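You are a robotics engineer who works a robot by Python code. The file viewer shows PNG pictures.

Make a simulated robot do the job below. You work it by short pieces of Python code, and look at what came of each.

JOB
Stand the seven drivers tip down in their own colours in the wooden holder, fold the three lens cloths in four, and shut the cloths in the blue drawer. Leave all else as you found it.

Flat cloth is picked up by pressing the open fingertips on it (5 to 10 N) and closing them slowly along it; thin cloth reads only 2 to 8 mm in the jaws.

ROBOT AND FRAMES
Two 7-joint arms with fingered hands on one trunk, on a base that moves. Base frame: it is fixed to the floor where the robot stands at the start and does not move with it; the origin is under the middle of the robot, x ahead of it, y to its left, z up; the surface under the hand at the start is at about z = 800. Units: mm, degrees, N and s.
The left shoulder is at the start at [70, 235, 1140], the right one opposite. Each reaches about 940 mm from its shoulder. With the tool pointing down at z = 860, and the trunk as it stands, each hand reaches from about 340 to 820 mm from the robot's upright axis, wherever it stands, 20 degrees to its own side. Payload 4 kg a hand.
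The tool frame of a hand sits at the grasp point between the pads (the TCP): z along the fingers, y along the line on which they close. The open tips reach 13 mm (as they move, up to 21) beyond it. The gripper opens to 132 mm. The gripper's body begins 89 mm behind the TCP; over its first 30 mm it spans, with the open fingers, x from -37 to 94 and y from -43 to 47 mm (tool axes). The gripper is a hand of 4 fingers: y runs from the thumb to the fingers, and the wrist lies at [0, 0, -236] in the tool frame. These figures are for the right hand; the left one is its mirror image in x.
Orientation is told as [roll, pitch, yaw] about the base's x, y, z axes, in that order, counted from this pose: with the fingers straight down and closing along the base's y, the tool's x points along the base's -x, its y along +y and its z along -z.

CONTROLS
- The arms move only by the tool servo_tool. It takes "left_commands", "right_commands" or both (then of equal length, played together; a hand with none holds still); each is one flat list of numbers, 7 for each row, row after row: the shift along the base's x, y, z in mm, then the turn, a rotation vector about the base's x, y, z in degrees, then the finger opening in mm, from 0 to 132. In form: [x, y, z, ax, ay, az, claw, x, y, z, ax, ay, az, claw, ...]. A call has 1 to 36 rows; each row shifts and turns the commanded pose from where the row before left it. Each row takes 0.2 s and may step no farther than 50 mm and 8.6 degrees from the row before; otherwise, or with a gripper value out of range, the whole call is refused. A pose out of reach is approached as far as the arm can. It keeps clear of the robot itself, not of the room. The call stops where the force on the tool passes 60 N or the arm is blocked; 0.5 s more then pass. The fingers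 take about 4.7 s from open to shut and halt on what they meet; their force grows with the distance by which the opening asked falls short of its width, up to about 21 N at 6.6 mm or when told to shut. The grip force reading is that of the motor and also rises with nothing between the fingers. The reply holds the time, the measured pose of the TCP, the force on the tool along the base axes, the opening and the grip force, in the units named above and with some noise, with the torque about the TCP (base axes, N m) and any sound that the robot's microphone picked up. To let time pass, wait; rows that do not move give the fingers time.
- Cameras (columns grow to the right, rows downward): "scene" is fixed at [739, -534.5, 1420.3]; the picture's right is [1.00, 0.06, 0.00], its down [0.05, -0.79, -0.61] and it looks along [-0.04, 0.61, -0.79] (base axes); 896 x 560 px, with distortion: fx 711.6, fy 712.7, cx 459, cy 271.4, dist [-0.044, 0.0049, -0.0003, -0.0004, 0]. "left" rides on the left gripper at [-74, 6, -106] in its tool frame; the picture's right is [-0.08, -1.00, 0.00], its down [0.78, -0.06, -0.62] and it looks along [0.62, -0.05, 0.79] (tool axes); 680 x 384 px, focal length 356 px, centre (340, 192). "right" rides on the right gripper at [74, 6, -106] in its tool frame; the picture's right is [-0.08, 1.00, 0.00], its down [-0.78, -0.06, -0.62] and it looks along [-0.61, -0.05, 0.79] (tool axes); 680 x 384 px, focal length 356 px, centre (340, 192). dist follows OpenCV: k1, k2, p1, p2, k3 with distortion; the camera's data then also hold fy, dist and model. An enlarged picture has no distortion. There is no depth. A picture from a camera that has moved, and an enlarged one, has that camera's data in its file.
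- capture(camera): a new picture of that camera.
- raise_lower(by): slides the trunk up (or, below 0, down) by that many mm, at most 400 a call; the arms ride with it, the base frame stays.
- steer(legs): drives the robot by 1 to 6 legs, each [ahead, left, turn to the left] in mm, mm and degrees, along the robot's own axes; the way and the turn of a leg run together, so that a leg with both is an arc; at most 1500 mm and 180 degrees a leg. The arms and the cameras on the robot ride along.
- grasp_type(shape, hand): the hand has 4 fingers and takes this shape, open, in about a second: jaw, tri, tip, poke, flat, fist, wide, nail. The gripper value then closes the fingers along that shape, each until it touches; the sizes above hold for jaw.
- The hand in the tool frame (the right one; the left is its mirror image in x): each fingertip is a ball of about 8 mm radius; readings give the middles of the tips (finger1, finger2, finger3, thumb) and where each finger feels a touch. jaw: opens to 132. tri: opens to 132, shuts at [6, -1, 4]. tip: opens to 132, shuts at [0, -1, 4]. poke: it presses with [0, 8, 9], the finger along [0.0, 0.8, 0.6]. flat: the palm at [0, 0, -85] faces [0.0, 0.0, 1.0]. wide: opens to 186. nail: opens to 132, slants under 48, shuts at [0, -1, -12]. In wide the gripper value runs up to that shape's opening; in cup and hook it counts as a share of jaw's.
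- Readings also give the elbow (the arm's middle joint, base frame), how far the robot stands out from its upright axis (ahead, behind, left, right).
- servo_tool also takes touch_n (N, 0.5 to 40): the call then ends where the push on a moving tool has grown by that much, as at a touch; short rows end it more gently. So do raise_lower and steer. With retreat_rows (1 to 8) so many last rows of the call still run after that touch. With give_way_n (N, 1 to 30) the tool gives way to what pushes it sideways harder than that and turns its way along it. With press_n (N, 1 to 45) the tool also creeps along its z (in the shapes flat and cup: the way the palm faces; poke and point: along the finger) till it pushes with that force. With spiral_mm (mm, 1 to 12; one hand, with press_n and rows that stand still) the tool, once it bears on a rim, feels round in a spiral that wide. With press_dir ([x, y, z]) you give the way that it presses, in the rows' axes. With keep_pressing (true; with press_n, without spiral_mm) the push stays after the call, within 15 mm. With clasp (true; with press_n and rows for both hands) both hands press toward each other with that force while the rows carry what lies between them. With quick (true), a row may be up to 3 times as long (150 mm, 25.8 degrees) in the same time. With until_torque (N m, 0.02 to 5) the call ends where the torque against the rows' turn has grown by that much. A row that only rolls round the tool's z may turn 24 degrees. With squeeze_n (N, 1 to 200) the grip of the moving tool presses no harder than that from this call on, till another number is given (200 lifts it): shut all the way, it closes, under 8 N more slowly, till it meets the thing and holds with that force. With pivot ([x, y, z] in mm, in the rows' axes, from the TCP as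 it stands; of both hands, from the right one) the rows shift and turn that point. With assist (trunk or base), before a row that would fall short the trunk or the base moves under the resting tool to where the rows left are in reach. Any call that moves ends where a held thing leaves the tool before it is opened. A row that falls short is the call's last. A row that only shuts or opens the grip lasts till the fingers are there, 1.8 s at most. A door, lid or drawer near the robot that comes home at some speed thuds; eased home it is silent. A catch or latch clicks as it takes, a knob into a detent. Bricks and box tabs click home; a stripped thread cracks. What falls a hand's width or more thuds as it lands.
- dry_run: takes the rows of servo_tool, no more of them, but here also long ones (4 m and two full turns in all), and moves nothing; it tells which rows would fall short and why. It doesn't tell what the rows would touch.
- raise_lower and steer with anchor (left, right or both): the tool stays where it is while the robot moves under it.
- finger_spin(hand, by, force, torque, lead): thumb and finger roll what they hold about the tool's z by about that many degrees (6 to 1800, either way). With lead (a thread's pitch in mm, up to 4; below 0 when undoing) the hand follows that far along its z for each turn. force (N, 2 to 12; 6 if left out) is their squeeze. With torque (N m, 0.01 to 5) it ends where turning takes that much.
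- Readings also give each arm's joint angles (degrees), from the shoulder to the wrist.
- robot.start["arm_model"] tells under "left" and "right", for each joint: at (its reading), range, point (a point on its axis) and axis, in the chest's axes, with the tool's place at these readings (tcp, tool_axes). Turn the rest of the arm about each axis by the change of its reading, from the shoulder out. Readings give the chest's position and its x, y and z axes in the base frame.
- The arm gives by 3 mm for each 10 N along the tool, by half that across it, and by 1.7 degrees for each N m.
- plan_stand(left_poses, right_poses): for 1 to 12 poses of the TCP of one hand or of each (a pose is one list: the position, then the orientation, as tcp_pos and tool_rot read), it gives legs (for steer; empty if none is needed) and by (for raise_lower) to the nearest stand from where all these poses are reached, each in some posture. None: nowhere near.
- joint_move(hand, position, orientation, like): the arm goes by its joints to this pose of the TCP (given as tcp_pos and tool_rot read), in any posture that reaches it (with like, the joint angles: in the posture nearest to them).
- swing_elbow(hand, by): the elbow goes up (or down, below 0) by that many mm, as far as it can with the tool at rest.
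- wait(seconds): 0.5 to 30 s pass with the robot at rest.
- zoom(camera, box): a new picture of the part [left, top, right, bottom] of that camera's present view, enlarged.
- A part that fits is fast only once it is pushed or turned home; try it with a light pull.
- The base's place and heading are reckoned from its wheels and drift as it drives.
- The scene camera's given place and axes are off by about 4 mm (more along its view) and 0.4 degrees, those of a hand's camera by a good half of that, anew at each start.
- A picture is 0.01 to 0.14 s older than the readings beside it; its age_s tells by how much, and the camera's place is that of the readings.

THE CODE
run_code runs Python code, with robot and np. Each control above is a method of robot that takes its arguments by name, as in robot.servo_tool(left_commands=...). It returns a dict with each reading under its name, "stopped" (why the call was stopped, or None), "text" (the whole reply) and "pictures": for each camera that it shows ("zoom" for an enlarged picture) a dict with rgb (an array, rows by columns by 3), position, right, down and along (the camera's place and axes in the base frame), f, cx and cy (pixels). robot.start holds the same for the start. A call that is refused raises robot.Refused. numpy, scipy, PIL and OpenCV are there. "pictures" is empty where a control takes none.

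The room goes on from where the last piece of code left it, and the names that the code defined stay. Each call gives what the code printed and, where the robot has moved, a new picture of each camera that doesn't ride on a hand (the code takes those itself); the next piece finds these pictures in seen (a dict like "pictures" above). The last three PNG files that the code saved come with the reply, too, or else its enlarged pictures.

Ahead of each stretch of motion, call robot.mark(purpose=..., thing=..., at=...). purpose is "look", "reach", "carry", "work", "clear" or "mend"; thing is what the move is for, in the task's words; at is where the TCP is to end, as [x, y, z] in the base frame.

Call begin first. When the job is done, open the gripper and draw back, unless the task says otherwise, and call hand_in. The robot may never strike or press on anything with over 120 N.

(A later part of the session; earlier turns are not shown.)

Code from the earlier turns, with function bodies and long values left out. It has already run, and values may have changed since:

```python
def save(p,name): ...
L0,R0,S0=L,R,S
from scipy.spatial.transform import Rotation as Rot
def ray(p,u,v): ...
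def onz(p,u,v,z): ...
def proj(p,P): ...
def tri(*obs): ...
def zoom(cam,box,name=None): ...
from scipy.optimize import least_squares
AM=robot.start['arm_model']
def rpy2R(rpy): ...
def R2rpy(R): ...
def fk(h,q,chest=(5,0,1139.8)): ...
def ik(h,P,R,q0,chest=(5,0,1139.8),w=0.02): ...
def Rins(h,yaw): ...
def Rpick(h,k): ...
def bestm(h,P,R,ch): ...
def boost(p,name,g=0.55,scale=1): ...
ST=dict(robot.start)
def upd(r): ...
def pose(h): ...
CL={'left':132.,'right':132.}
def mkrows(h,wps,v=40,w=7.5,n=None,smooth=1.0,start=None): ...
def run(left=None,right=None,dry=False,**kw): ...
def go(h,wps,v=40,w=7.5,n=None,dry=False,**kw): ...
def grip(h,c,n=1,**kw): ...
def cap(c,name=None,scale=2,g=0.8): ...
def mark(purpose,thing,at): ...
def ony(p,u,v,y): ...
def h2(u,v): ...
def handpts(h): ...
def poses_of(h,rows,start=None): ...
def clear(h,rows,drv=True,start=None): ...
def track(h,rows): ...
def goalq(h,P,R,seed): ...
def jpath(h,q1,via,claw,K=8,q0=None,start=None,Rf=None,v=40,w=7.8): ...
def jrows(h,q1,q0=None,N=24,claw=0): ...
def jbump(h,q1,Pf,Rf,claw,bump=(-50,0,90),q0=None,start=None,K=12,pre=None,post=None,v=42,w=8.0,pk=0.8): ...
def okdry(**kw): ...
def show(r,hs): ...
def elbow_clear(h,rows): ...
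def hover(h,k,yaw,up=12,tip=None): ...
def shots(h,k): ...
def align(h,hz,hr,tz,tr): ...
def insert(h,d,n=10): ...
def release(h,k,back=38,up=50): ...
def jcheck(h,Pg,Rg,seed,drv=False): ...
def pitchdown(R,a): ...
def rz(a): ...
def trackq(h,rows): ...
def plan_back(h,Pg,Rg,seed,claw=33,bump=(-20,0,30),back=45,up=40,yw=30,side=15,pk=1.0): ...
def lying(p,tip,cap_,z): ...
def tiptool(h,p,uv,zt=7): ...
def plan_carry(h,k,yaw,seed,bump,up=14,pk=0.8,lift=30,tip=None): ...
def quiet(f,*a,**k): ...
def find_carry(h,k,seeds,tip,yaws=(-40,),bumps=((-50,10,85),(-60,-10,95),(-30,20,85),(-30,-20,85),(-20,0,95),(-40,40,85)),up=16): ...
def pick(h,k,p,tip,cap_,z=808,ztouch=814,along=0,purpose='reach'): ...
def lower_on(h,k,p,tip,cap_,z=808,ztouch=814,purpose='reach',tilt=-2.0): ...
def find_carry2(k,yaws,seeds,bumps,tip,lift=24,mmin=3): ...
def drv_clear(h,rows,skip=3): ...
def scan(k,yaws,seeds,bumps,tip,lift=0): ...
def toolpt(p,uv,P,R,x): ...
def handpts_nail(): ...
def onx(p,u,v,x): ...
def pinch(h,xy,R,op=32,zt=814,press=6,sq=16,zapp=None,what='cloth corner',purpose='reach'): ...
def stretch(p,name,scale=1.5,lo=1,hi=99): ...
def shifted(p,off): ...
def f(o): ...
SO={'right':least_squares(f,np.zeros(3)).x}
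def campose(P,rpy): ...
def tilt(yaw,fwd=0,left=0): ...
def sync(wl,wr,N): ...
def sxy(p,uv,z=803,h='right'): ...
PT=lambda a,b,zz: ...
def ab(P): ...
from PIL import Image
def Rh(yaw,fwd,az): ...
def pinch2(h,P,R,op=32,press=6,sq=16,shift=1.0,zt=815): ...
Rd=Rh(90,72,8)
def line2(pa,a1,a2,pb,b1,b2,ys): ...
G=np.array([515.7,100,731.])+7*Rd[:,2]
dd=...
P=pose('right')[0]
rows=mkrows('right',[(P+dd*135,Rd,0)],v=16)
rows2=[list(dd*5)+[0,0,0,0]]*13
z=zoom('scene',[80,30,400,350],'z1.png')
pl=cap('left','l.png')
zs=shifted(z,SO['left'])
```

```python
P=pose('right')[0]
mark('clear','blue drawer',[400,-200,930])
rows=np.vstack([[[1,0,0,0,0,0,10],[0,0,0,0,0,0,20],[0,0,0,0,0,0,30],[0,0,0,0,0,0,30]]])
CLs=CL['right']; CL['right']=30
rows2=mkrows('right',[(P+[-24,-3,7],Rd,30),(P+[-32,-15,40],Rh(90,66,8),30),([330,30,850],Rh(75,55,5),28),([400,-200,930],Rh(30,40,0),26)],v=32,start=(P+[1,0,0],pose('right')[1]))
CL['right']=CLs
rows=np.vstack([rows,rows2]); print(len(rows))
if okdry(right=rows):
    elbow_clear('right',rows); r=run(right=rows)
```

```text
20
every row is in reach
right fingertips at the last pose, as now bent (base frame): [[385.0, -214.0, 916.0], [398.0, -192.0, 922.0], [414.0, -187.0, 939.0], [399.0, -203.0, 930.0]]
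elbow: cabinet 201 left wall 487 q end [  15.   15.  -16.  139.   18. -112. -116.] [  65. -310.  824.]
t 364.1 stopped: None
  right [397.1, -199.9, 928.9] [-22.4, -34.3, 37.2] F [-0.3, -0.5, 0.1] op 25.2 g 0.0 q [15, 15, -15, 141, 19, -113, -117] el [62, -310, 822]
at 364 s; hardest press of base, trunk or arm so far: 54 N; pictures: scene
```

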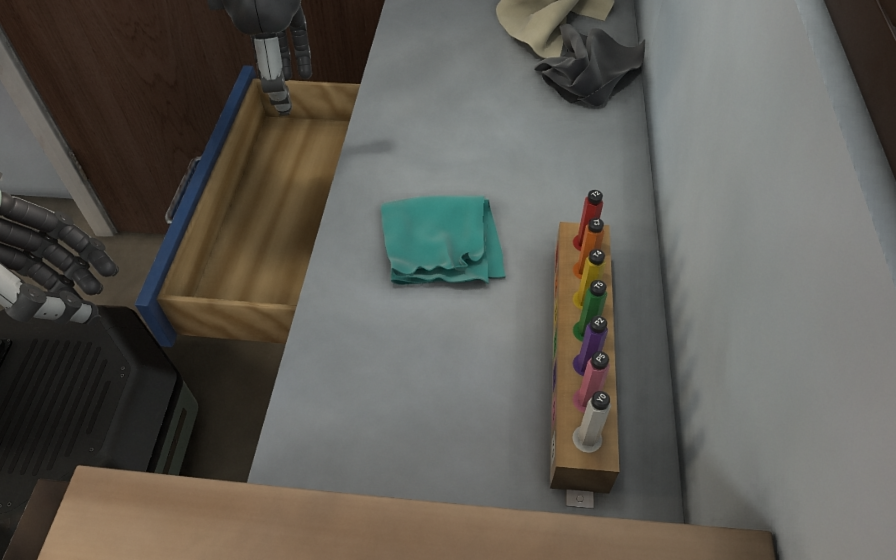

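```python
r=upd(robot.swing_elbow(hand='right',by=430)); print(r['stopped'],r['right_elbow'],r['right_joint angles'],pose('right')[0],r['right_wrist_force'])
```

```text
Traceback (most recent call last):
  File "code150", line 2, in <module>
    r=upd(robot.swing_elbow(hand='right',by=430)); print(r['stopped'],r['right_elbow'],r['right_joint angles'],pose('right')[0],r['right_wrist_force'])
          ~~~~~~~~~~~~~~~~~^^^^^^^^^^^^^^^^^^^^^
Refused: 430 is not a number from -400 to 400
at 364 s; hardest press of base, trunk or arm so far: 54 N; pictures: none, as the robot has not moved
```

```python
r=upd(robot.swing_elbow(hand='right',by=400)); print(r['text'][:400]); print(r['stopped'],r['right_elbow'],r['right_joint angles'],pose('right')[0],r['right_wrist_force'])
```

```text
time_s: 366.4
left_tcp_pos: [496.3, 113.3, 904.8]
left_tool_rot: [-0.1, 0.0, 10.7]
left_wrist_force: [0.0, 0.1, 0.4]
left_moment: [-0.01, 0.02, 0.01]
left_opening: 40.0
left_gripper_force: 0.1
left_shape: jaw
left_fingertips: [[-22.8, 29.0, 6.6], [0.2, 27.7, 6.5], [22.9, 29.0, 5.2], [0.4, -29.8, 3.8]]
left_joint angles: [115.3, 12.0, -121.5, 74.9, -71.1, 30.3, -108.4]
left_elbow: [264.1, 292.0, 12
stopped (right hand): the arm was blocked; the commanded pose is now the measured one [94.1, -402.0, 875.9] [24.1, 33.2, -33.4, 140.4, 46.0, -113.8, -120.0] [ 396.6 -198.8  927.4] [-0.1, -0.5, 0.2]
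at 366 s; hardest press of base, trunk or arm so far: 54 N; pictures: scene
```

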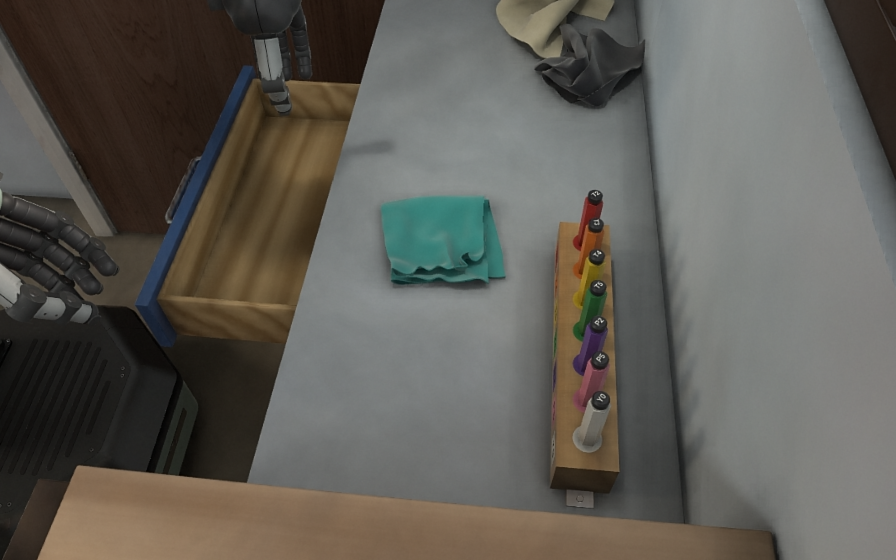

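```python
print(r['text'][-700:])
ch=np.array(ST['chest position'],float); q0=np.array(ST['right_joint angles'],float)
for Pt,Rt in (([430,-170,960],Rh(25,45,0)),([440,-150,980],Rh(10,60,10)),([420,-170,930],Rh(40,20,0))):
    qt,e=ik('right',np.array(Pt,float),Rt,np.array([110,25,-115,105,-70,-10,45.]),ch,w=0.05)
    print(Pt,R2rpy(Rt),qt.round(),round(e,1))
    for t in np.linspace(0,1,9):
        p,R_,pts=fk('right',q0*(1-t)+qt*t,ch); print('   ',p.round(),pts[3].round(),pts[5].round())
```

```text
ps: [[22.7, 20.9, 6.2], [-0.2, 21.1, 5.2], [-22.2, 21.0, 4.6], [0.4, -24.0, 3.6]]
right_joint angles: [24.1, 33.2, -33.4, 140.4, 46.0, -113.8, -120.0]
right_elbow: [94.1, -402.0, 875.9]
right hand out of reach, approached as far as the arm can: row 1
the right forearm leant on something, up to 24 N
trunk travel left (down, up): [-619.0, 321.0]
robot x, y, heading: [-120.7, 8.4, 0.4]
stands out: [720.0, 290.0, 360.0, 490.0]
chest position: [-119.9, 7.6, 1139.7]
chest axes: [[1.0, 0.0048, -0.0037], [-0.0048, 1.0, 0.0007], [0.0037, -0.0007, 1.0]]
hardest press of base, trunk or arm so far: 54 N
stops so far: 4
stopped (right hand): the arm was blocked; the commanded pose is now the measured one
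[430, -170, 960] [-22.91 -39.86  33.4 ] [ 121.   42. -113.  134.  -73.  -30.   65.] 0.1
    [ 392. -202.  932.] [  93. -404.  878.] [ 239. -204. 1112.]
    [ 437. -157. 1009.] [ 141. -406.  913.] [ 237. -152. 1135.]
    [ 453.  -90. 1077.] [ 181. -409.  957.] [ 228. -108. 1145.]
    [ 445.  -17. 1114.] [ 210. -412. 1007.] [ 218.  -78. 1140.]
    [ 426.   41. 1109.] [ 228. -416. 1061.] [ 215.  -64. 1128.]
    [ 412.   63. 1068.] [ 235. -421. 1117.] [ 220.  -68. 1113.]
    [ 412.   33. 1012.] [ 231. -426. 1172.] [ 233.  -90. 1105.]
    [424. -49. 969.] [ 215. -432. 1225.] [ 249. -125. 1109.]
    [ 430. -170.  960.] [ 190. -438. 1272.] [ 263. -170. 1127.]
[440, -150, 980] [-16.74 -58.53  29.43] [ 114.   51. -112.  139.  -59.  -50.   59.] 0.1
    [ 392. -202.  932.] [  93. -404.  878.] [ 239. -204. 1112.]
    [ 428. -167.  998.] [ 136. -412.  913.] [ 234. -158. 1133.]
    [ 445. -120. 1055.] [ 170. -420.  955.] [ 225. -121. 1141.]
    [ 446.  -69. 1091.] [ 194. -429. 1002.] [ 215.  -96. 1136.]
    [ 438.  -27. 1099.] [ 209. -439. 1051.] [ 210.  -86. 1123.]
    [ 431.   -7. 1080.] [ 213. -448. 1100.] [ 212.  -92. 1109.]
    [ 431.  -20. 1044.] [ 207. -459. 1148.] [ 220. -112. 1097.]
    [ 436.  -69. 1006.] [ 192. -469. 1191.] [ 230. -145. 1093.]
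    [ 440. -150.  980.] [ 170. -479. 1229.] [ 239. -186. 1098.]
[420, -170, 930] [-13.17 -15.19  41.76] [ 119.   39. -111.  118.  -73.   -0.   37.] 0.0
    [ 392. -202.  932.] [  93. -404.  878.] [ 239. -204. 1112.]
    [ 452. -156. 1012.] [ 141. -404.  912.] [ 248. -151. 1131.]
    [ 479.  -80. 1083.] [ 181. -405.  954.] [ 251. -106. 1138.]
    [ 475.    7. 1117.] [ 212. -407. 1003.] [ 254.  -74. 1134.]
    [ 455.   75. 1101.] [ 231. -409. 1057.] [ 262.  -58. 1123.]
    [ 439.   96. 1044.] [ 240. -412. 1112.] [ 277.  -62. 1113.]
    [435.  55. 976.] [ 238. -416. 1168.] [ 299.  -83. 1111.]
    [435. -42. 931.] [ 225. -420. 1222.] [ 322. -121. 1123.]
    [ 420. -170.  930.] [ 201. -425. 1272.] [ 339. -170. 1152.]
at 366 s; hardest press of base, trunk or arm so far: 54 N; pictures: none, as the robot has not moved
```

```python
zs=zoom('scene',[0,330,260,560]); boost(zs,'z3.png',0.5,1.2)
pl=cap('left','l.png',g=0.55);pr=cap('right','r.png')
for X in ([94,-402,876],[94,-474,876],[166,-402,876],[239,-204,1112]): print(X,proj(S0,np.array(X,float)),proj(pl,np.array(X,float)))
import os; print(sorted(os.listdir('.')))
print([k for k in robot.start['pictures']], robot.start['text'][:1500])
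```

```text
[94, -402, 876] [-337.67  516.95] [635.05 481.86]
[94, -474, 876] [-404.66  612.44] [678.88 485.72]
[166, -402, 876] [-257.54  525.06] [679.87 465.54]
[239, -204, 1112] [-242.83  127.88] [842.22 989.02]
['.link', '.mark', '.new', '.shown', 'L.png', 'R.png', 'R2.png', 'S.png', 'l.png', 'now.json', 'pics', 'printed.txt', 'r.png', 'r0.png', 'sc.png', 'z0.png', 'z0b.png', 'z1.png', 'z2.png', 'z3.png']
['scene', 'right', 'left'] time_s: 0.0
left_tcp_pos: [580.3, 238.4, 830.8]
left_tool_rot: [0.1, 0.3, -0.1]
left_wrist_force: [0.0, 0.0, 0.0]
left_moment: [0.0, 0.0, 0.0]
left_opening: 131.8
left_gripper_force: 0.0
left_shape: jaw
left_fingertips: [[-23.1, 74.0, 5.7], [-0.9, 74.3, 5.1], [23.3, 73.8, 4.3], [-0.1, -75.9, 3.5]]
left_joint angles: [105.9, 35.5, -114.4, 89.2, -75.3, 13.1, -127.5]
left_elbow: [362.0, 413.9, 1209.0]
right_tcp_pos: [584.7, -208.0, 833.8]
right_tool_rot: [0.1, -0.1, -0.2]
right_wrist_force: [0.0, 0.0, 0.0]
right_moment: [0.0, 0.0, 0.0]
right_opening: 131.8
right_gripper_force: 0.1
right_shape: jaw
right_fingertips: [[23.1, 74.4, 4.7], [0.2, 73.5, 4.6], [-23.1, 74.0, 5.1], [0.2, -74.7, 4.3]]
right_joint angles: [110.4, 30.1, -121.7, 89.9, -68.6, 17.4, 58.4]
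right_elbow: [370.2, -386.9, 1234.0]
trunk travel left (down, up): [-619.0, 321.0]
robot x, y, heading: [-1.6, 3.0, -0.1]
stands out: [680.0, 290.0, 490.0, 470.0]
chest position: [5.0, -0.0, 1139.8]
chest axes: [[1.0, -0.0001, -0.0043], [0.0, 1.0, -0.0001], [0.0043, 0.0001, 1.0]]
at 366 s; hardest press of base, trunk or arm so far: 54 N; pictures: z3.png, l.png, r.png
```

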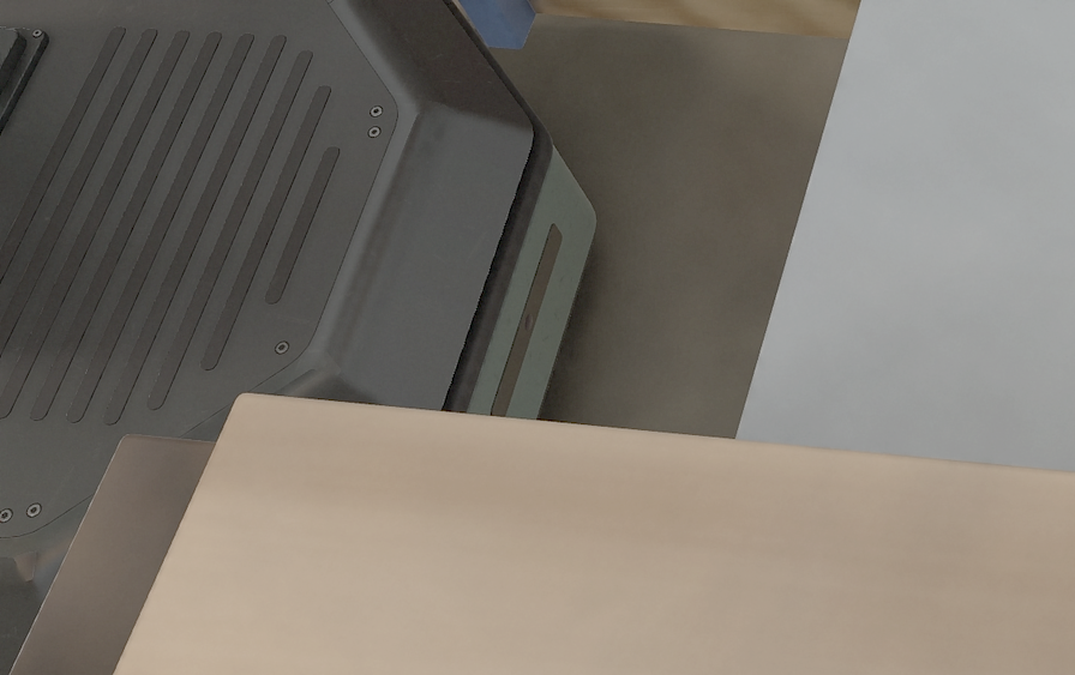

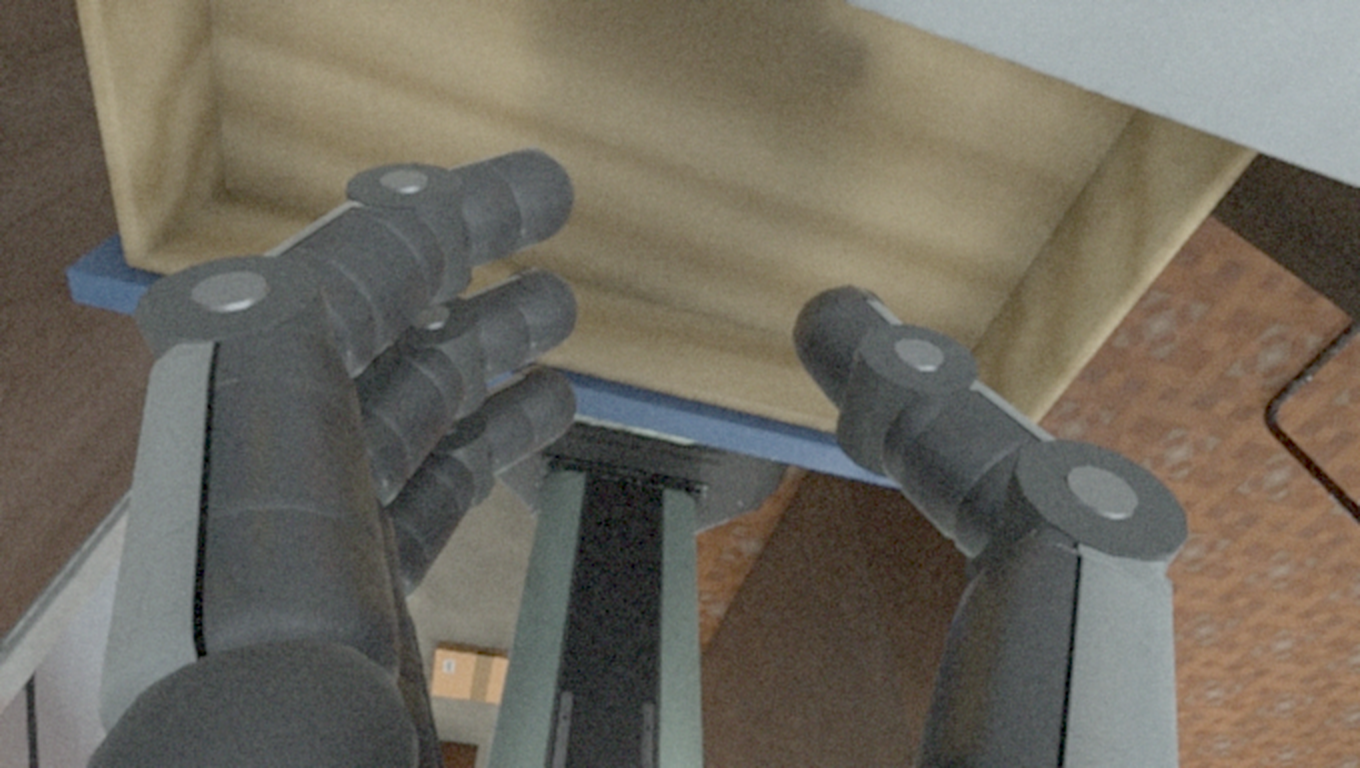

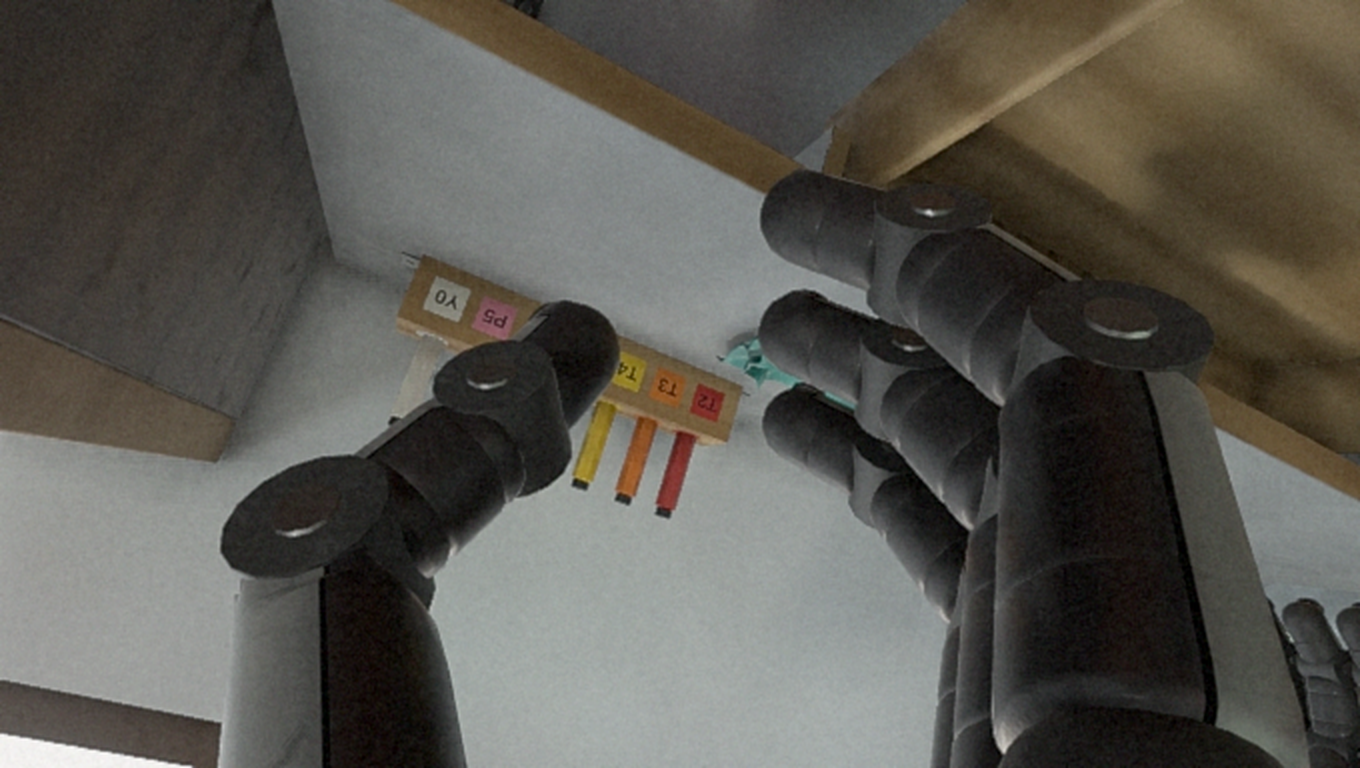

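```python
for uv in ((1270,420),(1355,322),(1358,520),(1215,215),(1355,312),(800,480),(705,640)):
    print(uv,onz(pl,*h2(*uv),10).round())
for c in ('left','right'): boost(robot.start['pictures'][c],'S_'+c+'.png',0.6,2)
zz=zoom('left',[520,100,680,384]); boost(zz,'z2.png',0.5,1.5)
```

```text
(1270, 420) [   15. -1153.    10.]
(1355, 322) [  233. -1127.    10.]
(1358, 520) [ -168. -1542.    10.]
(1215, 215) [ 333. -765.   10.]
(1355, 312) [  249. -1111.    10.]
(800, 480) [-361. -366.   10.]
(705, 640) [-953. -341.   10.]
at 366 s; hardest press of base, trunk or arm so far: 54 N; pictures: S_left.png, S_right.png, z2.png
```

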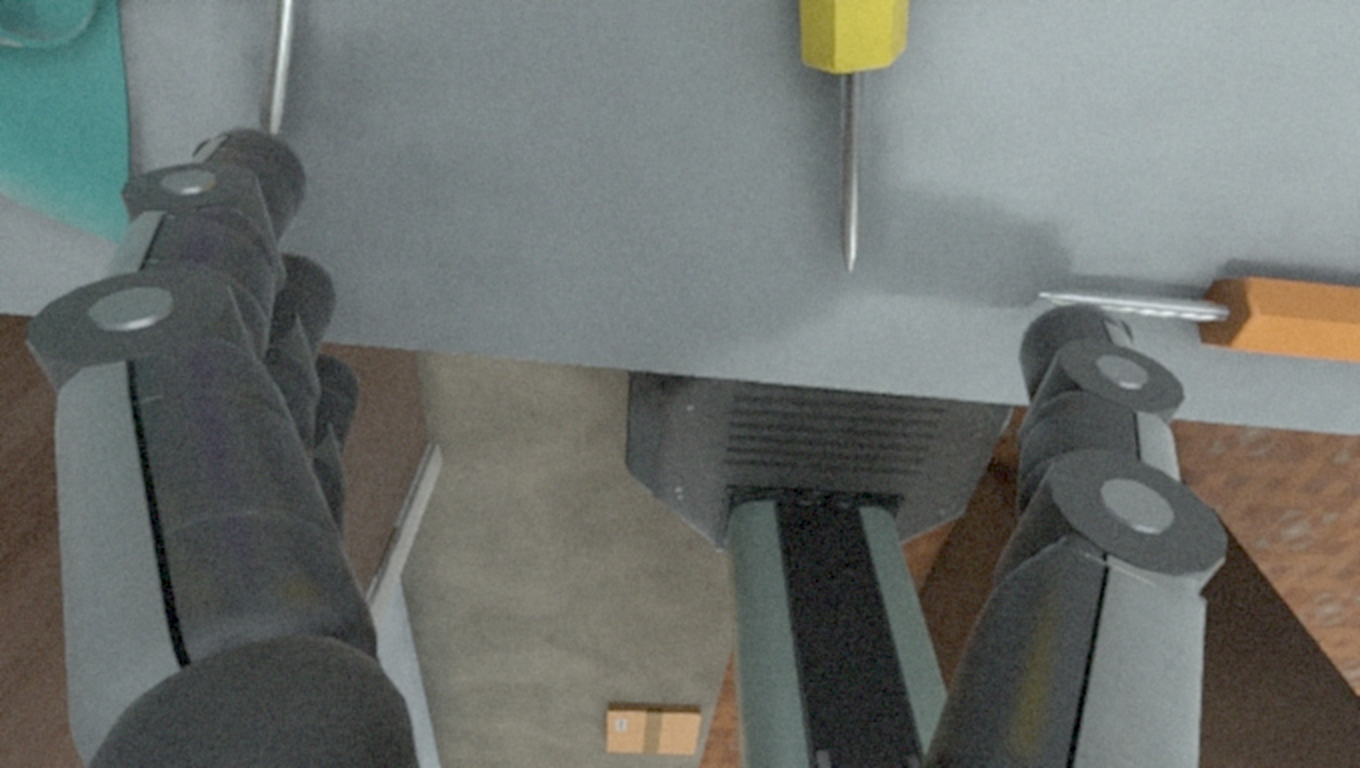

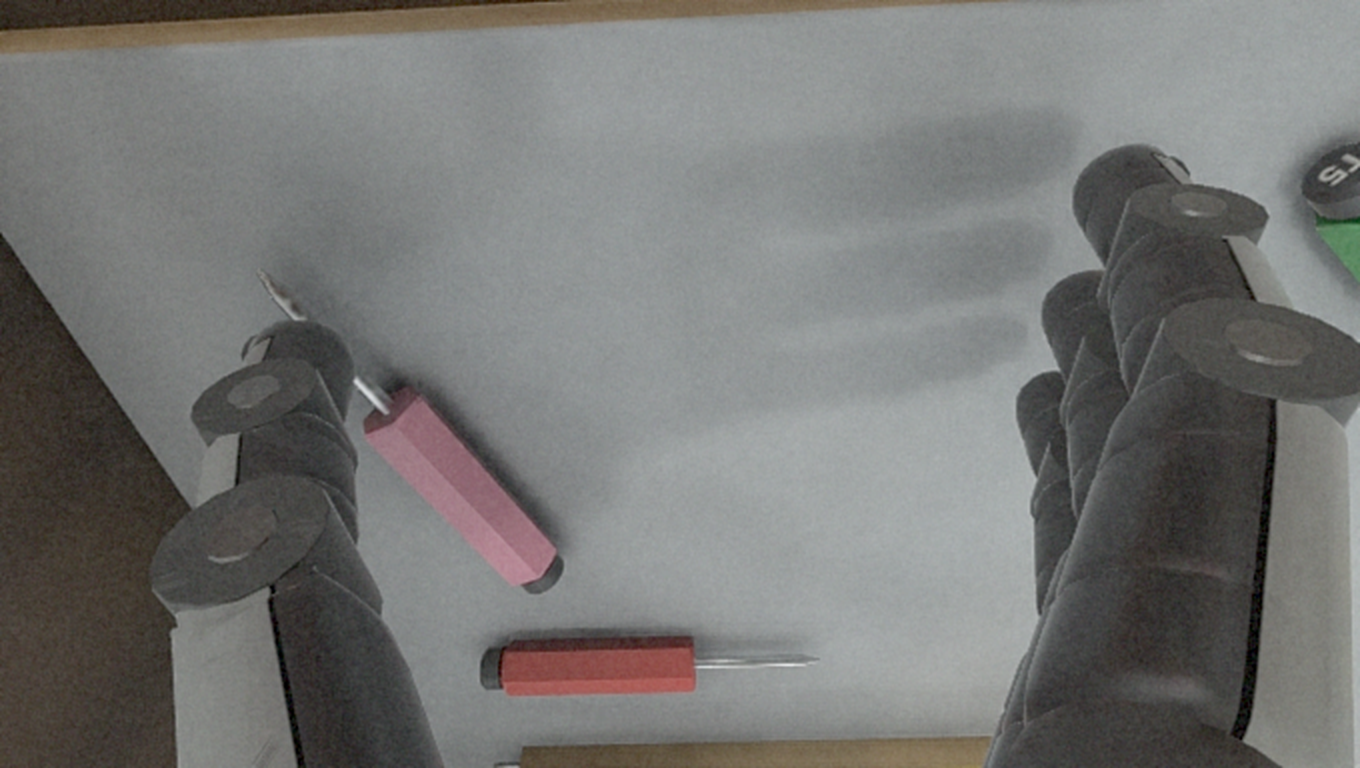

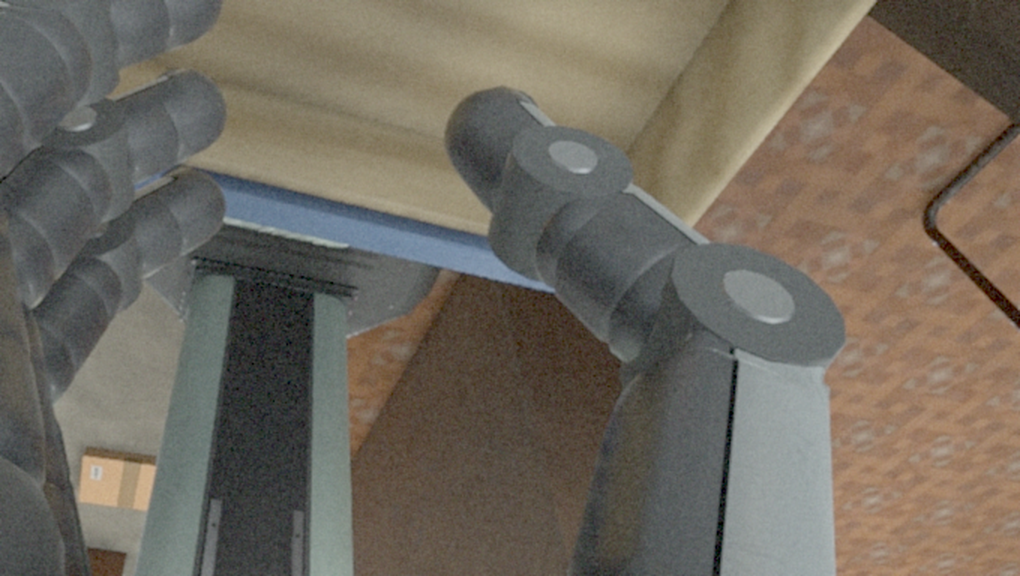

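```python
sl=robot.start['pictures']['left']
for uv in ((1010,445),(920,580),(1230,535),(1358,700)): print(uv,onz(sl,*h2(*uv),0).round())
for uv in ((800,480),(705,640),(860,500),(920,760)): print(uv,onz(pl,*h2(*uv),0).round())
# the brown plate next to the cabinet in the scene picture
for zz_ in (600,700,800,900,950): print(zz_,onz(zs,124/1.2,437/1.2,zz_).round(),onz(zs,10/1.2,672/1.2,zz_).round(), [onz(pl,*h2(*uv),zz_).round() for uv in ((1015,65),(1358,310))])
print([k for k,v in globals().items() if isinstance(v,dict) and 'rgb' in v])
```

```text
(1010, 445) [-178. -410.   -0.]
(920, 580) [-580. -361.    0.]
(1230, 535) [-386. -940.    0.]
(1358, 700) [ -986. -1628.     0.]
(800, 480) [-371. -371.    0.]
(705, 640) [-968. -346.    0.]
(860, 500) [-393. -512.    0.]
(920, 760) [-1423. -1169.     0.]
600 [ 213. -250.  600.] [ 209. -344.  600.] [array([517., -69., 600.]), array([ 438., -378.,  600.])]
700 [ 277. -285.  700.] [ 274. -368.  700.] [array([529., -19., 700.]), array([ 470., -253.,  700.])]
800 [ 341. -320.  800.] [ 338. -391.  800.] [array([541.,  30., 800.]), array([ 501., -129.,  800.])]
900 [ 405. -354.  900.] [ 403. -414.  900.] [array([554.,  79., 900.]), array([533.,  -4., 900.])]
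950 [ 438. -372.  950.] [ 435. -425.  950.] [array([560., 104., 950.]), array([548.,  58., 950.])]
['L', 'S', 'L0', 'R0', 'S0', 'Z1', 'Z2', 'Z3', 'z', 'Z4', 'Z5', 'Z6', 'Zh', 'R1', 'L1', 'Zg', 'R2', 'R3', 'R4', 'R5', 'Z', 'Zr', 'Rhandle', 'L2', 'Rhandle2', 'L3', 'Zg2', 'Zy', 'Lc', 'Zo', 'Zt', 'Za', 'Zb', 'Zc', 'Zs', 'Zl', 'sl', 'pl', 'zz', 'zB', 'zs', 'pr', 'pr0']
at 366 s; hardest press of base, trunk or arm so far: 54 N; pictures: none, as the robot has not moved
```

```python
mark('mend','blue drawer',[495,-190,1030])
Rm=Rh(15,72,5)
rows=mkrows('right',[([495,-190,1030],Rm,26)],v=30,w=6)
if okdry(right=rows):
    r=run(right=rows); print('leant' in r['text'])
    ch=np.array(ST['chest position'],float); q=np.array(ST['right_joint angles'],float)
    P,R=pose('right')
    for ez in (900,960,1020,1080,1140,1200,1250):
        rg=np.array(AM['right']['range'])
        def f(qq):
            p,r_,pts=fk('right',qq,ch); return np.r_[p-P,3*np.degrees(Rot.from_matrix(r_@R.T).as_rotvec()),0.3*(pts[3][2]-ez),0.005*(qq-q)]
        s=least_squares(f,np.clip(q,rg[:,0]+1.1,rg[:,1]-1.1),bounds=(rg[:,0]+1,rg[:,1]-1)); q=s.x; print(ez,q.round(),fk('right',q,ch)[2][3].round(),np.linalg.norm(s.fun[:6]).round(1))
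```

```text
every row is in reach
right fingertips at the last pose, as now bent (base frame): [[491.0, -175.0, 1002.0], [496.0, -169.0, 1023.0], [502.0, -162.0, 1044.0], [502.0, -211.0, 1034.0]]
t 368.6 stopped: None
  right [495.9, -189.2, 1028.7] [-38.8, -66.6, 46.0] F [-0.2, -1.1, 0.0] op 26.3 g 0.0 q [19, -7, -12, 135, 54, -78, -158] el [88, -175, 825]
False
900 [  19.  -22.   -4.  133.   50.  -76. -171.] [ 83. -95. 848.] 3.7
960 [  20.  -22.   -3.  133.   50.  -77. -171.] [ 88. -95. 850.] 6.6
1020 [  21.  -22.   -2.  133.   50.  -78. -171.] [ 93. -96. 853.] 10.1
1080 [  22.  -22.   -1.  132.   50.  -80. -171.] [ 98. -96. 855.] 13.8
1140 [  24.  -22.    0.  132.   50.  -82. -171.] [104. -97. 858.] 17.9
1200 [  25.  -22.    2.  131.   49.  -83. -171.] [110. -98. 861.] 22.4
1250 [  26.  -22.    3.  130.   49.  -85. -171.] [115. -98. 864.] 26.4
at 369 s; hardest press of base, trunk or arm so far: 54 N; pictures: scene
```

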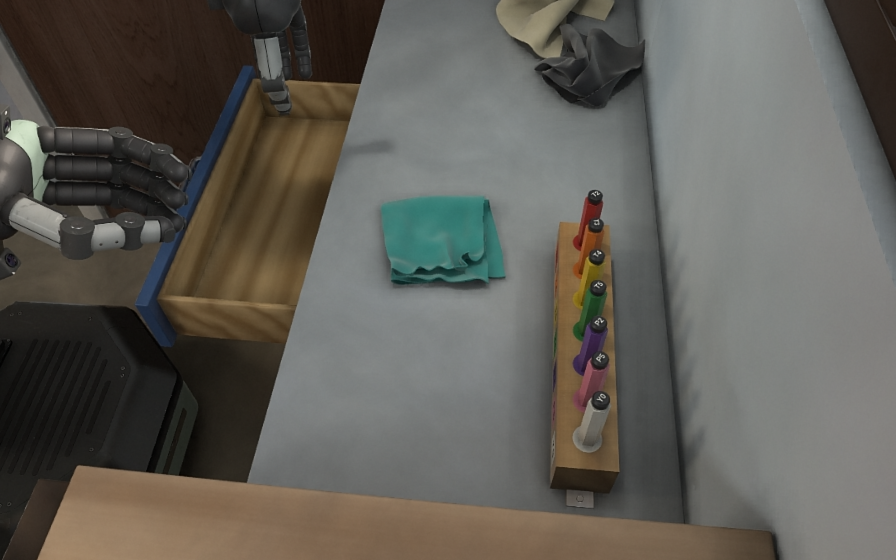

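```python
ch=np.array(ST['chest position'],float); q0=np.array(ST['right_joint angles'],float)
res=[]
for Pt in ([440,-220,1030],[480,-200,1040],[450,-260,1060],[520,-220,1060]):
  for Rt in (Rh(10,60,0),Rh(40,50,0),Rh(70,45,0),Rh(90,45,0)):
    qt,e=ik('right',np.array(Pt,float),Rt,np.array([110,25,-115,105,-70,-10,45.]),ch,w=0.05)
    ps=np.array([fk('right',q0*(1-t)+qt*t,ch)[0] for t in np.linspace(0,1,13)]); el=np.array([fk('right',q0*(1-t)+qt*t,ch)[2][3] for t in np.linspace(0,1,13)])
    print(Pt,R2rpy(Rt).round(),qt.round(),round(e,1),'tcp box',ps.min(0).round(),ps.max(0).round(),'el ymin',el[:,1].min().round())
```

```text
[440, -220, 1030] [-17. -59.  19.] [ 124.   56. -110.  141.  -73.  -41.   71.] 0.1 tcp box [ 332. -220. 1030.] [ 495.  148. 1306.] el ymin -497.0
[440, -220, 1030] [-37. -36.  53.] [ 127.   54. -109.  135.  -74.  -26.   39.] 0.1 tcp box [ 325. -220. 1030.] [ 498.  171. 1329.] el ymin -491.0
[440, -220, 1030] [-43. -14.  76.] [ 129.   53. -110.  132.  -74.  -18.    7.] 0.1 tcp box [ 321. -220. 1030.] [ 500.  183. 1338.] el ymin -486.0
[440, -220, 1030] [-45.  -0.  90.] [ 130.   53. -111.  132.  -73.  -18.  -13.] 0.1 tcp box [ 319. -220. 1030.] [ 500.  185. 1338.] el ymin -486.0
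[480, -200, 1040] [-17. -59.  19.] [ 123.   50. -110.  132.  -70.  -40.   68.] 0.1 tcp box [ 354. -200. 1033.] [ 499.  164. 1302.] el ymin -475.0
[480, -200, 1040] [-37. -36.  53.] [ 126.   48. -110.  127.  -71.  -25.   36.] 0.0 tcp box [ 345. -200. 1033.] [ 502.  190. 1324.] el ymin -467.0
[480, -200, 1040] [-43. -14.  76.] [ 129.   47. -111.  123.  -70.  -17.    4.] 0.1 tcp box [ 339. -200. 1033.] [ 503.  205. 1333.] el ymin -460.0
[480, -200, 1040] [-45.  -0.  90.] [ 130.   46. -113.  123.  -69.  -17.  -15.] 0.1 tcp box [ 335. -200. 1033.] [ 503.  208. 1334.] el ymin -458.0
[450, -260, 1060] [-17. -59.  19.] [ 125.   66. -106.  138.  -70.  -35.   57.] 0.1 tcp box [ 365. -260. 1033.] [ 498.  112. 1314.] el ymin -531.0
[450, -260, 1060] [-37. -36.  53.] [ 129.   62. -107.  132.  -74.  -21.   28.] 0.1 tcp box [ 355. -260. 1033.] [ 501.  142. 1334.] el ymin -519.0
[450, -260, 1060] [-43. -14.  76.] [ 132.   60. -108.  128.  -75.  -14.   -3.] 0.1 tcp box [ 351. -260. 1033.] [ 502.  158. 1341.] el ymin -511.0
[450, -260, 1060] [-45.  -0.  90.] [ 132.   59. -109.  128.  -74.  -14.  -23.] 0.1 tcp box [ 349. -260. 1033.] [ 502.  159. 1342.] el ymin -511.0
[520, -220, 1060] [-17. -59.  19.] [ 122.   53. -109.  125.  -63.  -36.   55.] 0.1 tcp box [ 395. -220. 1033.] [ 520.  147. 1297.] el ymin -487.0
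[520, -220, 1060] [-37. -36.  53.] [ 127.   49. -110.  118.  -67.  -21.   26.] 0.1 tcp box [ 384. -220. 1033.] [ 520.  182. 1317.] el ymin -471.0
[520, -220, 1060] [-43. -14.  76.] [ 130.   47. -113.  114.  -67.  -14.   -5.] 0.1 tcp box [ 375. -220. 1033.] [ 522.  202. 1326.] el ymin -460.0
[520, -220, 1060] [-45.  -0.  90.] [ 131.   46. -116.  115.  -65.  -13.  -24.] 0.1 tcp box [ 368. -220. 1033.] [ 521.  208. 1328.] el ymin -458.0
at 369 s; hardest press of base, trunk or arm so far: 54 N; pictures: none, as the robot has not moved
```

```python
from scipy.optimize import minimize
rg=np.array(AM['right']['range'])
Pt=np.array([470,-215,1040.]); Rt=Rh(20,60,0)
qt,e=ik('right',Pt,Rt,np.array([110,25,-115,105,-70,-10,45.]),ch,w=0.05); print(qt.round(),e)
def path(qm):
    return [fk('right',a*(1-t)+b*t,ch) for a,b in ((q0,qm),(qm,qt)) for t in np.linspace(0,1,7)]
def cost(qm):
    P=path(qm); ps=np.array([p[0] for p in P]); el=np.array([p[2][3] for p in P])
    return np.linalg.norm(np.diff(ps,axis=0),axis=1).sum()+3*max(0,-560-el[:,1].min())+5*max(0,1000-ps[:,2].min())+0.3*np.abs(qm-q0).sum()+0.3*np.abs(qm-qt).sum()
best=None
for q2 in (50,75):
  for q5,q6 in ((0,-50),(60,-20),(-60,0)):
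    s=minimize(cost,np.array([60,q2,-60,125,q5,q6,-50.]),bounds=list(zip(rg[:,0]+10,np.minimum(rg[:,1]-10,[160,137,137,132,74,100,160]))),method='Powell',options={'maxfev':1200})
    if best is None or s.fun<best.fun: best=s
qm=best.x; print(best.fun,qm.round())
for p in path(qm): print(p[0].round(),p[2][3].round(),p[2][5].round())
Pm,Rm_,_=fk('right',qm,ch); print(Pm,R2rpy(Rm_))
```

```text
[ 123.   54. -110.  135.  -69.  -40.   56.] 0.05946729472710732
640.9964569470895 [ 30.  59. -32. 132. -20. -67.  56.]
[ 491. -193. 1033.] [  87. -176.  826.] [ 266. -210. 1105.]
[ 502. -201. 1066.] [  98. -241.  827.] [ 272. -207. 1122.]
[ 509. -200. 1087.] [ 104. -306.  840.] [ 276. -200. 1128.]
[ 513. -196. 1089.] [ 104. -368.  864.] [ 280. -196. 1123.]
[ 516. -199. 1073.] [  98. -425.  897.] [ 282. -200. 1109.]
[ 515. -219. 1042.] [  85. -475.  939.] [ 283. -216. 1090.]
[ 508. -262. 1004.] [  65. -516.  987.] [ 281. -245. 1069.]
[ 508. -262. 1004.] [  65. -516.  987.] [ 281. -245. 1069.]
[ 508. -190. 1024.] [ 105. -511. 1016.] [ 281. -213. 1085.]
[ 498. -137. 1034.] [ 137. -505. 1055.] [ 277. -190. 1099.]
[ 486. -111. 1034.] [ 158. -500. 1101.] [ 273. -178. 1111.]
[ 478. -116. 1029.] [ 166. -496. 1153.] [ 270. -179. 1123.]
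[ 474. -152. 1028.] [ 161. -493. 1207.] [ 268. -192. 1138.]
[ 470. -215. 1040.] [ 141. -491. 1258.] [ 265. -215. 1158.]
[ 507.53 -262.2  1003.8 ] [ 72.05 -25.65 -86.3 ]
at 369 s; hardest press of base, trunk or arm so far: 54 N; pictures: none, as the robot has not moved
```

```python
qm2=qm.copy(); qm2[6]=-40; qm2[1]=56; qm2[2]=-34
Pm,Rm_,_=fk('right',qm2,ch); print(Pm.round(),[p[0].round().tolist() for p in path(qm2)])
mark('mend','blue drawer',list(Pt))
r=upd(robot.joint_move(hand='right',position=[float(v) for v in Pm],orientation=[float(v) for v in R2rpy(Rm_)],like=[float(v) for v in qm2])); print(r['stopped'],r['right_joint angles'],r['right_elbow'],'leant' in r['text'])
if not r['stopped']:
    r=upd(robot.joint_move(hand='right',position=[float(v) for v in Pt],orientation=[float(v) for v in R2rpy(Rt)],like=[float(v) for v in qt])); print(r['stopped'],r['right_joint angles'],r['right_elbow'],'leant' in r['text'])
print(pose('right')[0],pose('left')[0])
```

```text
[ 503. -231.  983.] [[491.0, -193.0, 1033.0], [501.0, -195.0, 1066.0], [508.0, -188.0, 1085.0], [512.0, -178.0, 1085.0], [513.0, -177.0, 1064.0], [511.0, -192.0, 1028.0], [503.0, -231.0, 983.0], [503.0, -231.0, 983.0], [502.0, -162.0, 1008.0], [492.0, -115.0, 1021.0], [481.0, -96.0, 1023.0], [474.0, -108.0, 1021.0], [473.0, -149.0, 1025.0], [470.0, -215.0, 1040.0]]
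stopped (right hand): the arm was blocked (forearm on something outside); the commanded pose is now the measured one [30.7, 30.7, -31.6, 133.6, 16.2, -71.2, -90.9] [128.1, -388.8, 889.0] True
[ 514.5 -143.7 1095.1] [496.1 113.4 905.1]
at 372 s; hardest press of base, trunk or arm so far: 54 N; pictures: scene
```

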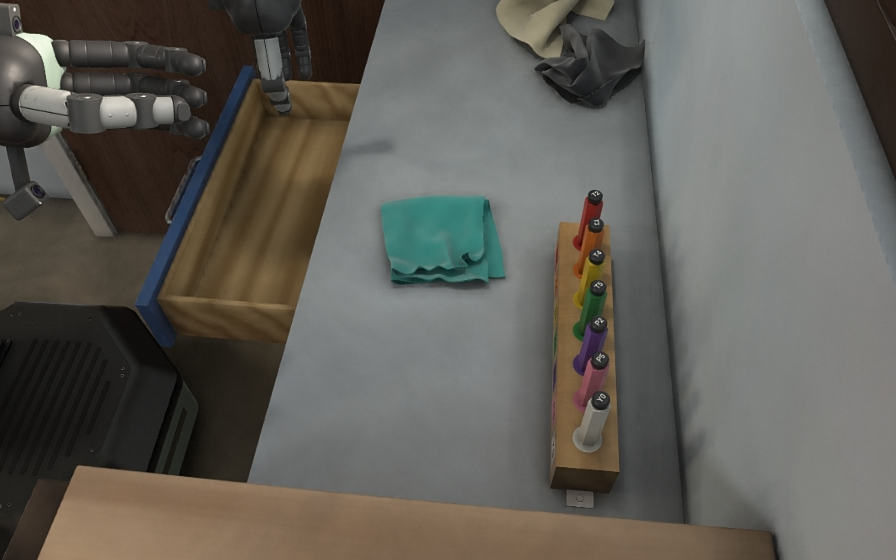

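```python
print(r['text'][-1100:])
for k in ('L','L0','L1','L2','L3','Lc','R0','R1','R2','R3','R4','R5','Rhandle','Rhandle2','pr0'):
    p=globals()[k]
    for X in ([120,-470,880],):
        d=np.array(X)-np.array(p['position']); 
        if d@np.array(p['along'])>0: print(k,np.round(p['position']),proj(p,np.array(X,float)))
```

```text
left_shape: jaw
left_fingertips: [[-22.8, 29.0, 6.6], [0.2, 27.7, 6.5], [22.9, 29.0, 5.2], [0.4, -29.8, 3.8]]
left_joint angles: [115.4, 12.0, -121.5, 75.0, -71.2, 30.4, -108.4]
left_elbow: [264.2, 292.0, 1272.2]
right_tcp_pos: [514.5, -143.7, 1095.1]
right_tool_rot: [-75.4, -62.6, 82.4]
right_wrist_force: [-0.3, -1.3, 0.3]
right_moment: [0.04, 0.05, 0.21]
right_opening: 26.3
right_gripper_force: 0.0
right_shape: jaw
right_fingertips: [[22.7, 20.9, 6.2], [-0.2, 21.1, 5.2], [-22.2, 21.0, 4.6], [0.4, -24.0, 3.6]]
right_joint angles: [30.7, 30.7, -31.6, 133.6, 16.2, -71.2, -90.9]
right_elbow: [128.1, -388.8, 889.0]
the right forearm leant on something, up to 42 N
trunk travel left (down, up): [-618.0, 322.0]
robot x, y, heading: [-120.6, 8.3, 0.4]
stands out: [720.0, 290.0, 360.0, 480.0]
chest position: [-119.7, 7.8, 1138.7]
chest axes: [[1.0, 0.0049, -0.0037], [-0.0049, 1.0, 0.0005], [0.0037, -0.0005, 1.0]]
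hardest press of base, trunk or arm so far: 54 N
stops so far: 5
stopped (right hand): the arm was blocked (forearm on something outside); the commanded pose is now the measured one
L [655. 244. 936.] [927.04 564.18]
L0 [655. 244. 936.] [927.04 564.18]
L1 [640. 139. 924.] [1219.05  554.43]
L2 [746.  -5. 919.] [1854.84  526.57]
Lc [ 797.  346. 1115.] [1123.03  908.84]
at 372 s; hardest press of base, trunk or arm so far: 54 N; pictures: none, as the robot has not moved
```

```python
Rl=Rot.from_euler('z',48,degrees=True).as_matrix()@tilt(0,fwd=-38)
Pl=pose('left')[0]; W=Pl-236*pose('left')[1][:,2]
Pt_=np.array([470,110,940.]); print(Pt_-236*Rl[:,2],W)
mark('look','right elbow',list(Pt_))
rows=mkrows('left',[(Pt_,Rl,110)],v=25,w=6.5,n=12)
if okdry(left=rows):
    r=run(left=rows)
pl=cap('left','l.png',g=0.6)
```

```text
[ 567.22  217.98 1125.97] [ 496.02  113.8  1141.1 ]
every row is in reach
left fingertips at the last pose, as now bent (base frame): [[458.0, 141.0, 921.0], [446.0, 127.0, 935.0], [434.0, 115.0, 950.0], [490.0, 89.0, 937.0]]
t 374.6 stopped: None
  left [469.6, 110.8, 940.1] [-0.2, 37.9, 47.9] F [-0.1, 0.1, 0.1] op 88.7 g 0.1 q [111, 11, -134, 53, -70, 78, -91] el [275, 288, 1244]
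at 375 s; hardest press of base, trunk or arm so far: 54 N; pictures: scene, l.png
```

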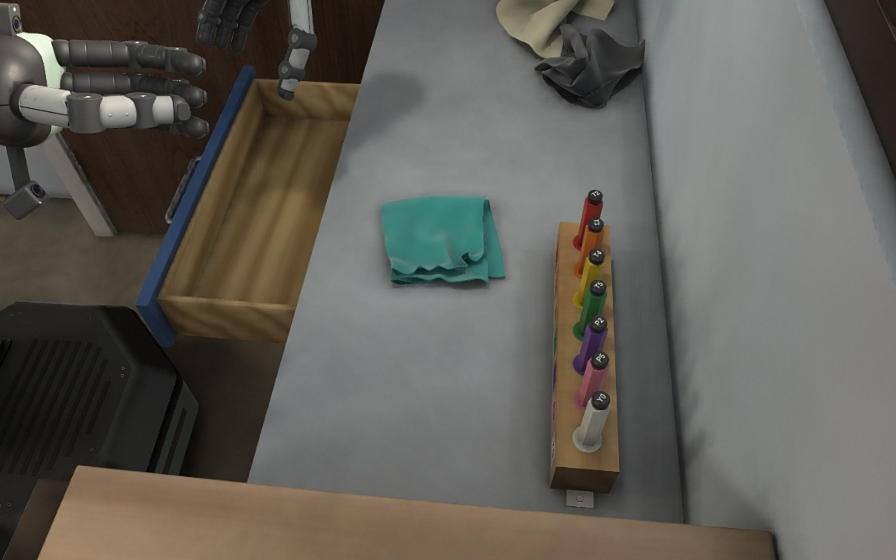

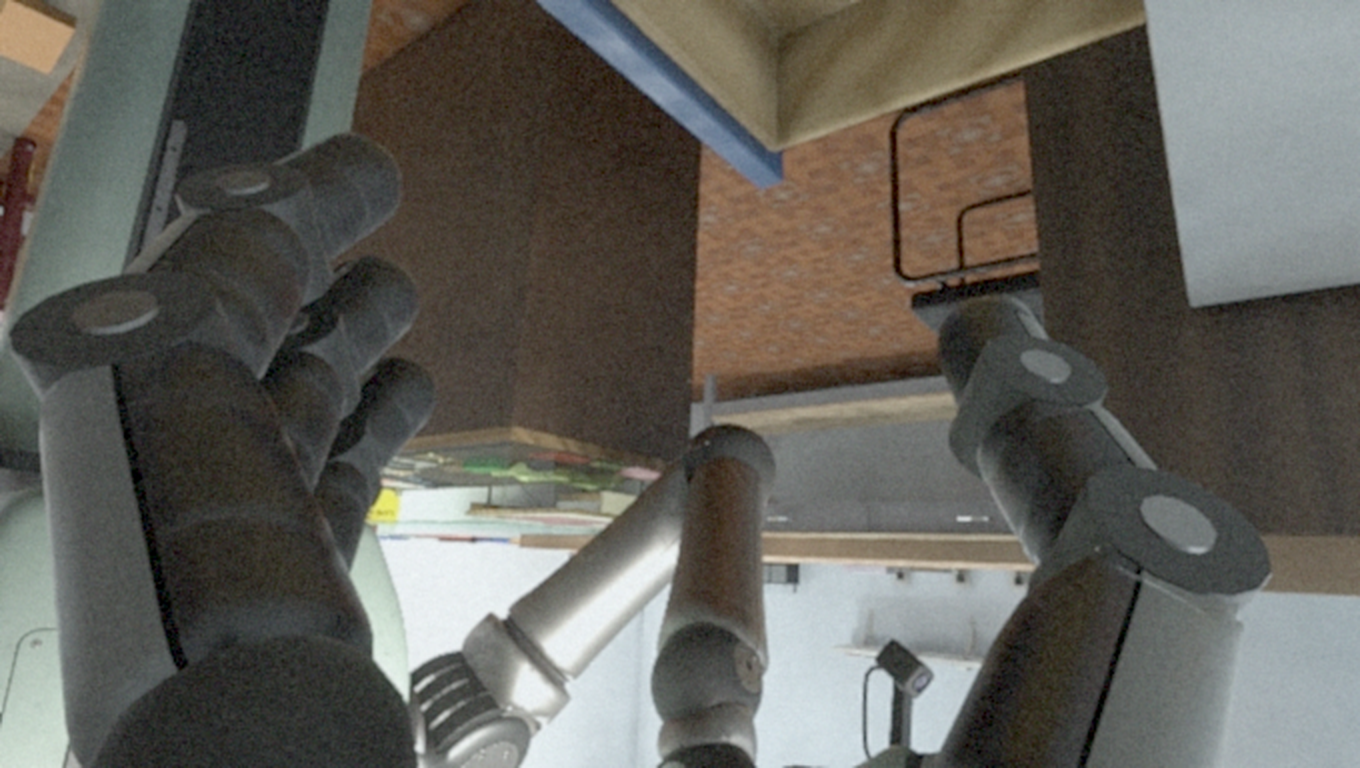

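```python
plk=pl
def planen(p,a,b):
    o=np.array(p['position']); f=lambda q:(np.array(p['along'])*p['f']+np.array(p['right'])*(h2(*q)[0]-p['cx'])+np.array(p['down'])*(h2(*q)[1]-p['cy']))
    nn=np.cross(f(a),f(b)); nn/=np.linalg.norm(nn); return nn,nn@o
n1=planen(pl,(699,145),(690,440)); n2=planen(sl,(1230,535),(1358,700)); print(n1,n2)
for zz_ in (0,400,800): print(np.linalg.solve([n1[0],n2[0],[0,0,1]],[n1[1],n2[1],zz_]).round())
o=np.array(pl['position']); print(o)
for uv in ((515,428),(515,445),(660,465),(400,448),(690,440),(530,100),(470,0),(365,72)):
    print(uv,[onz(pl,*h2(*uv),zz_).round().tolist() for zz_ in (0,750,800,850,880)])
zz=zoom('left',[170,150,430,300]); Image.fromarray((255*(np.array(zz['rgb'])[::-1,::-1]/255.)**0.6).astype('uint8')).resize((1360,768)).save('z2.png')
```

```text
(array([-0.79,  0.62,  0.01]), np.float64(-291.6771772664258)) (array([-0.75,  0.66,  0.01]), np.float64(-327.1682091367898))
[-192. -718.    0.]
[-157. -681.  400.]
[-122. -645.  800.]
[547.9 206.4 978.3]
(515, 428) [[-3957.0, -3280.0, 0.0], [-503.0, -607.0, 750.0], [-273.0, -429.0, 800.0], [-43.0, -251.0, 850.0], [95.0, -144.0, 880.0]]
(515, 445) [[-4666.0, -3848.0, -0.0], [-669.0, -740.0, 750.0], [-402.0, -533.0, 800.0], [-136.0, -325.0, 850.0], [24.0, -201.0, 880.0]]
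(660, 465) [[-4219.0, -5369.0, 0.0], [-564.0, -1095.0, 750.0], [-321.0, -810.0, 800.0], [-77.0, -525.0, 850.0], [69.0, -354.0, 880.0]]
(400, 448) [[-5986.0, -3484.0, 0.0], [-977.0, -655.0, 750.0], [-643.0, -466.0, 800.0], [-309.0, -278.0, 850.0], [-109.0, -164.0, 880.0]]
(690, 440) [[-2990.0, -4290.0, 0.0], [-278.0, -843.0, 750.0], [-97.0, -613.0, 800.0], [84.0, -383.0, 850.0], [192.0, -245.0, 880.0]]
(530, 100) [[-603.0, -632.0, 0.0], [279.0, 11.0, 750.0], [338.0, 54.0, 800.0], [397.0, 96.0, 850.0], [432.0, 122.0, 880.0]]
(470, 0) [[-465.0, -377.0, 0.0], [311.0, 70.0, 750.0], [363.0, 100.0, 800.0], [415.0, 130.0, 850.0], [446.0, 148.0, 880.0]]
(365, 72) [[-820.0, -366.0, -0.0], [229.0, 73.0, 750.0], [299.0, 102.0, 800.0], [368.0, 131.0, 850.0], [410.0, 149.0, 880.0]]
at 375 s; hardest press of base, trunk or arm so far: 54 N; pictures: z2.png
```

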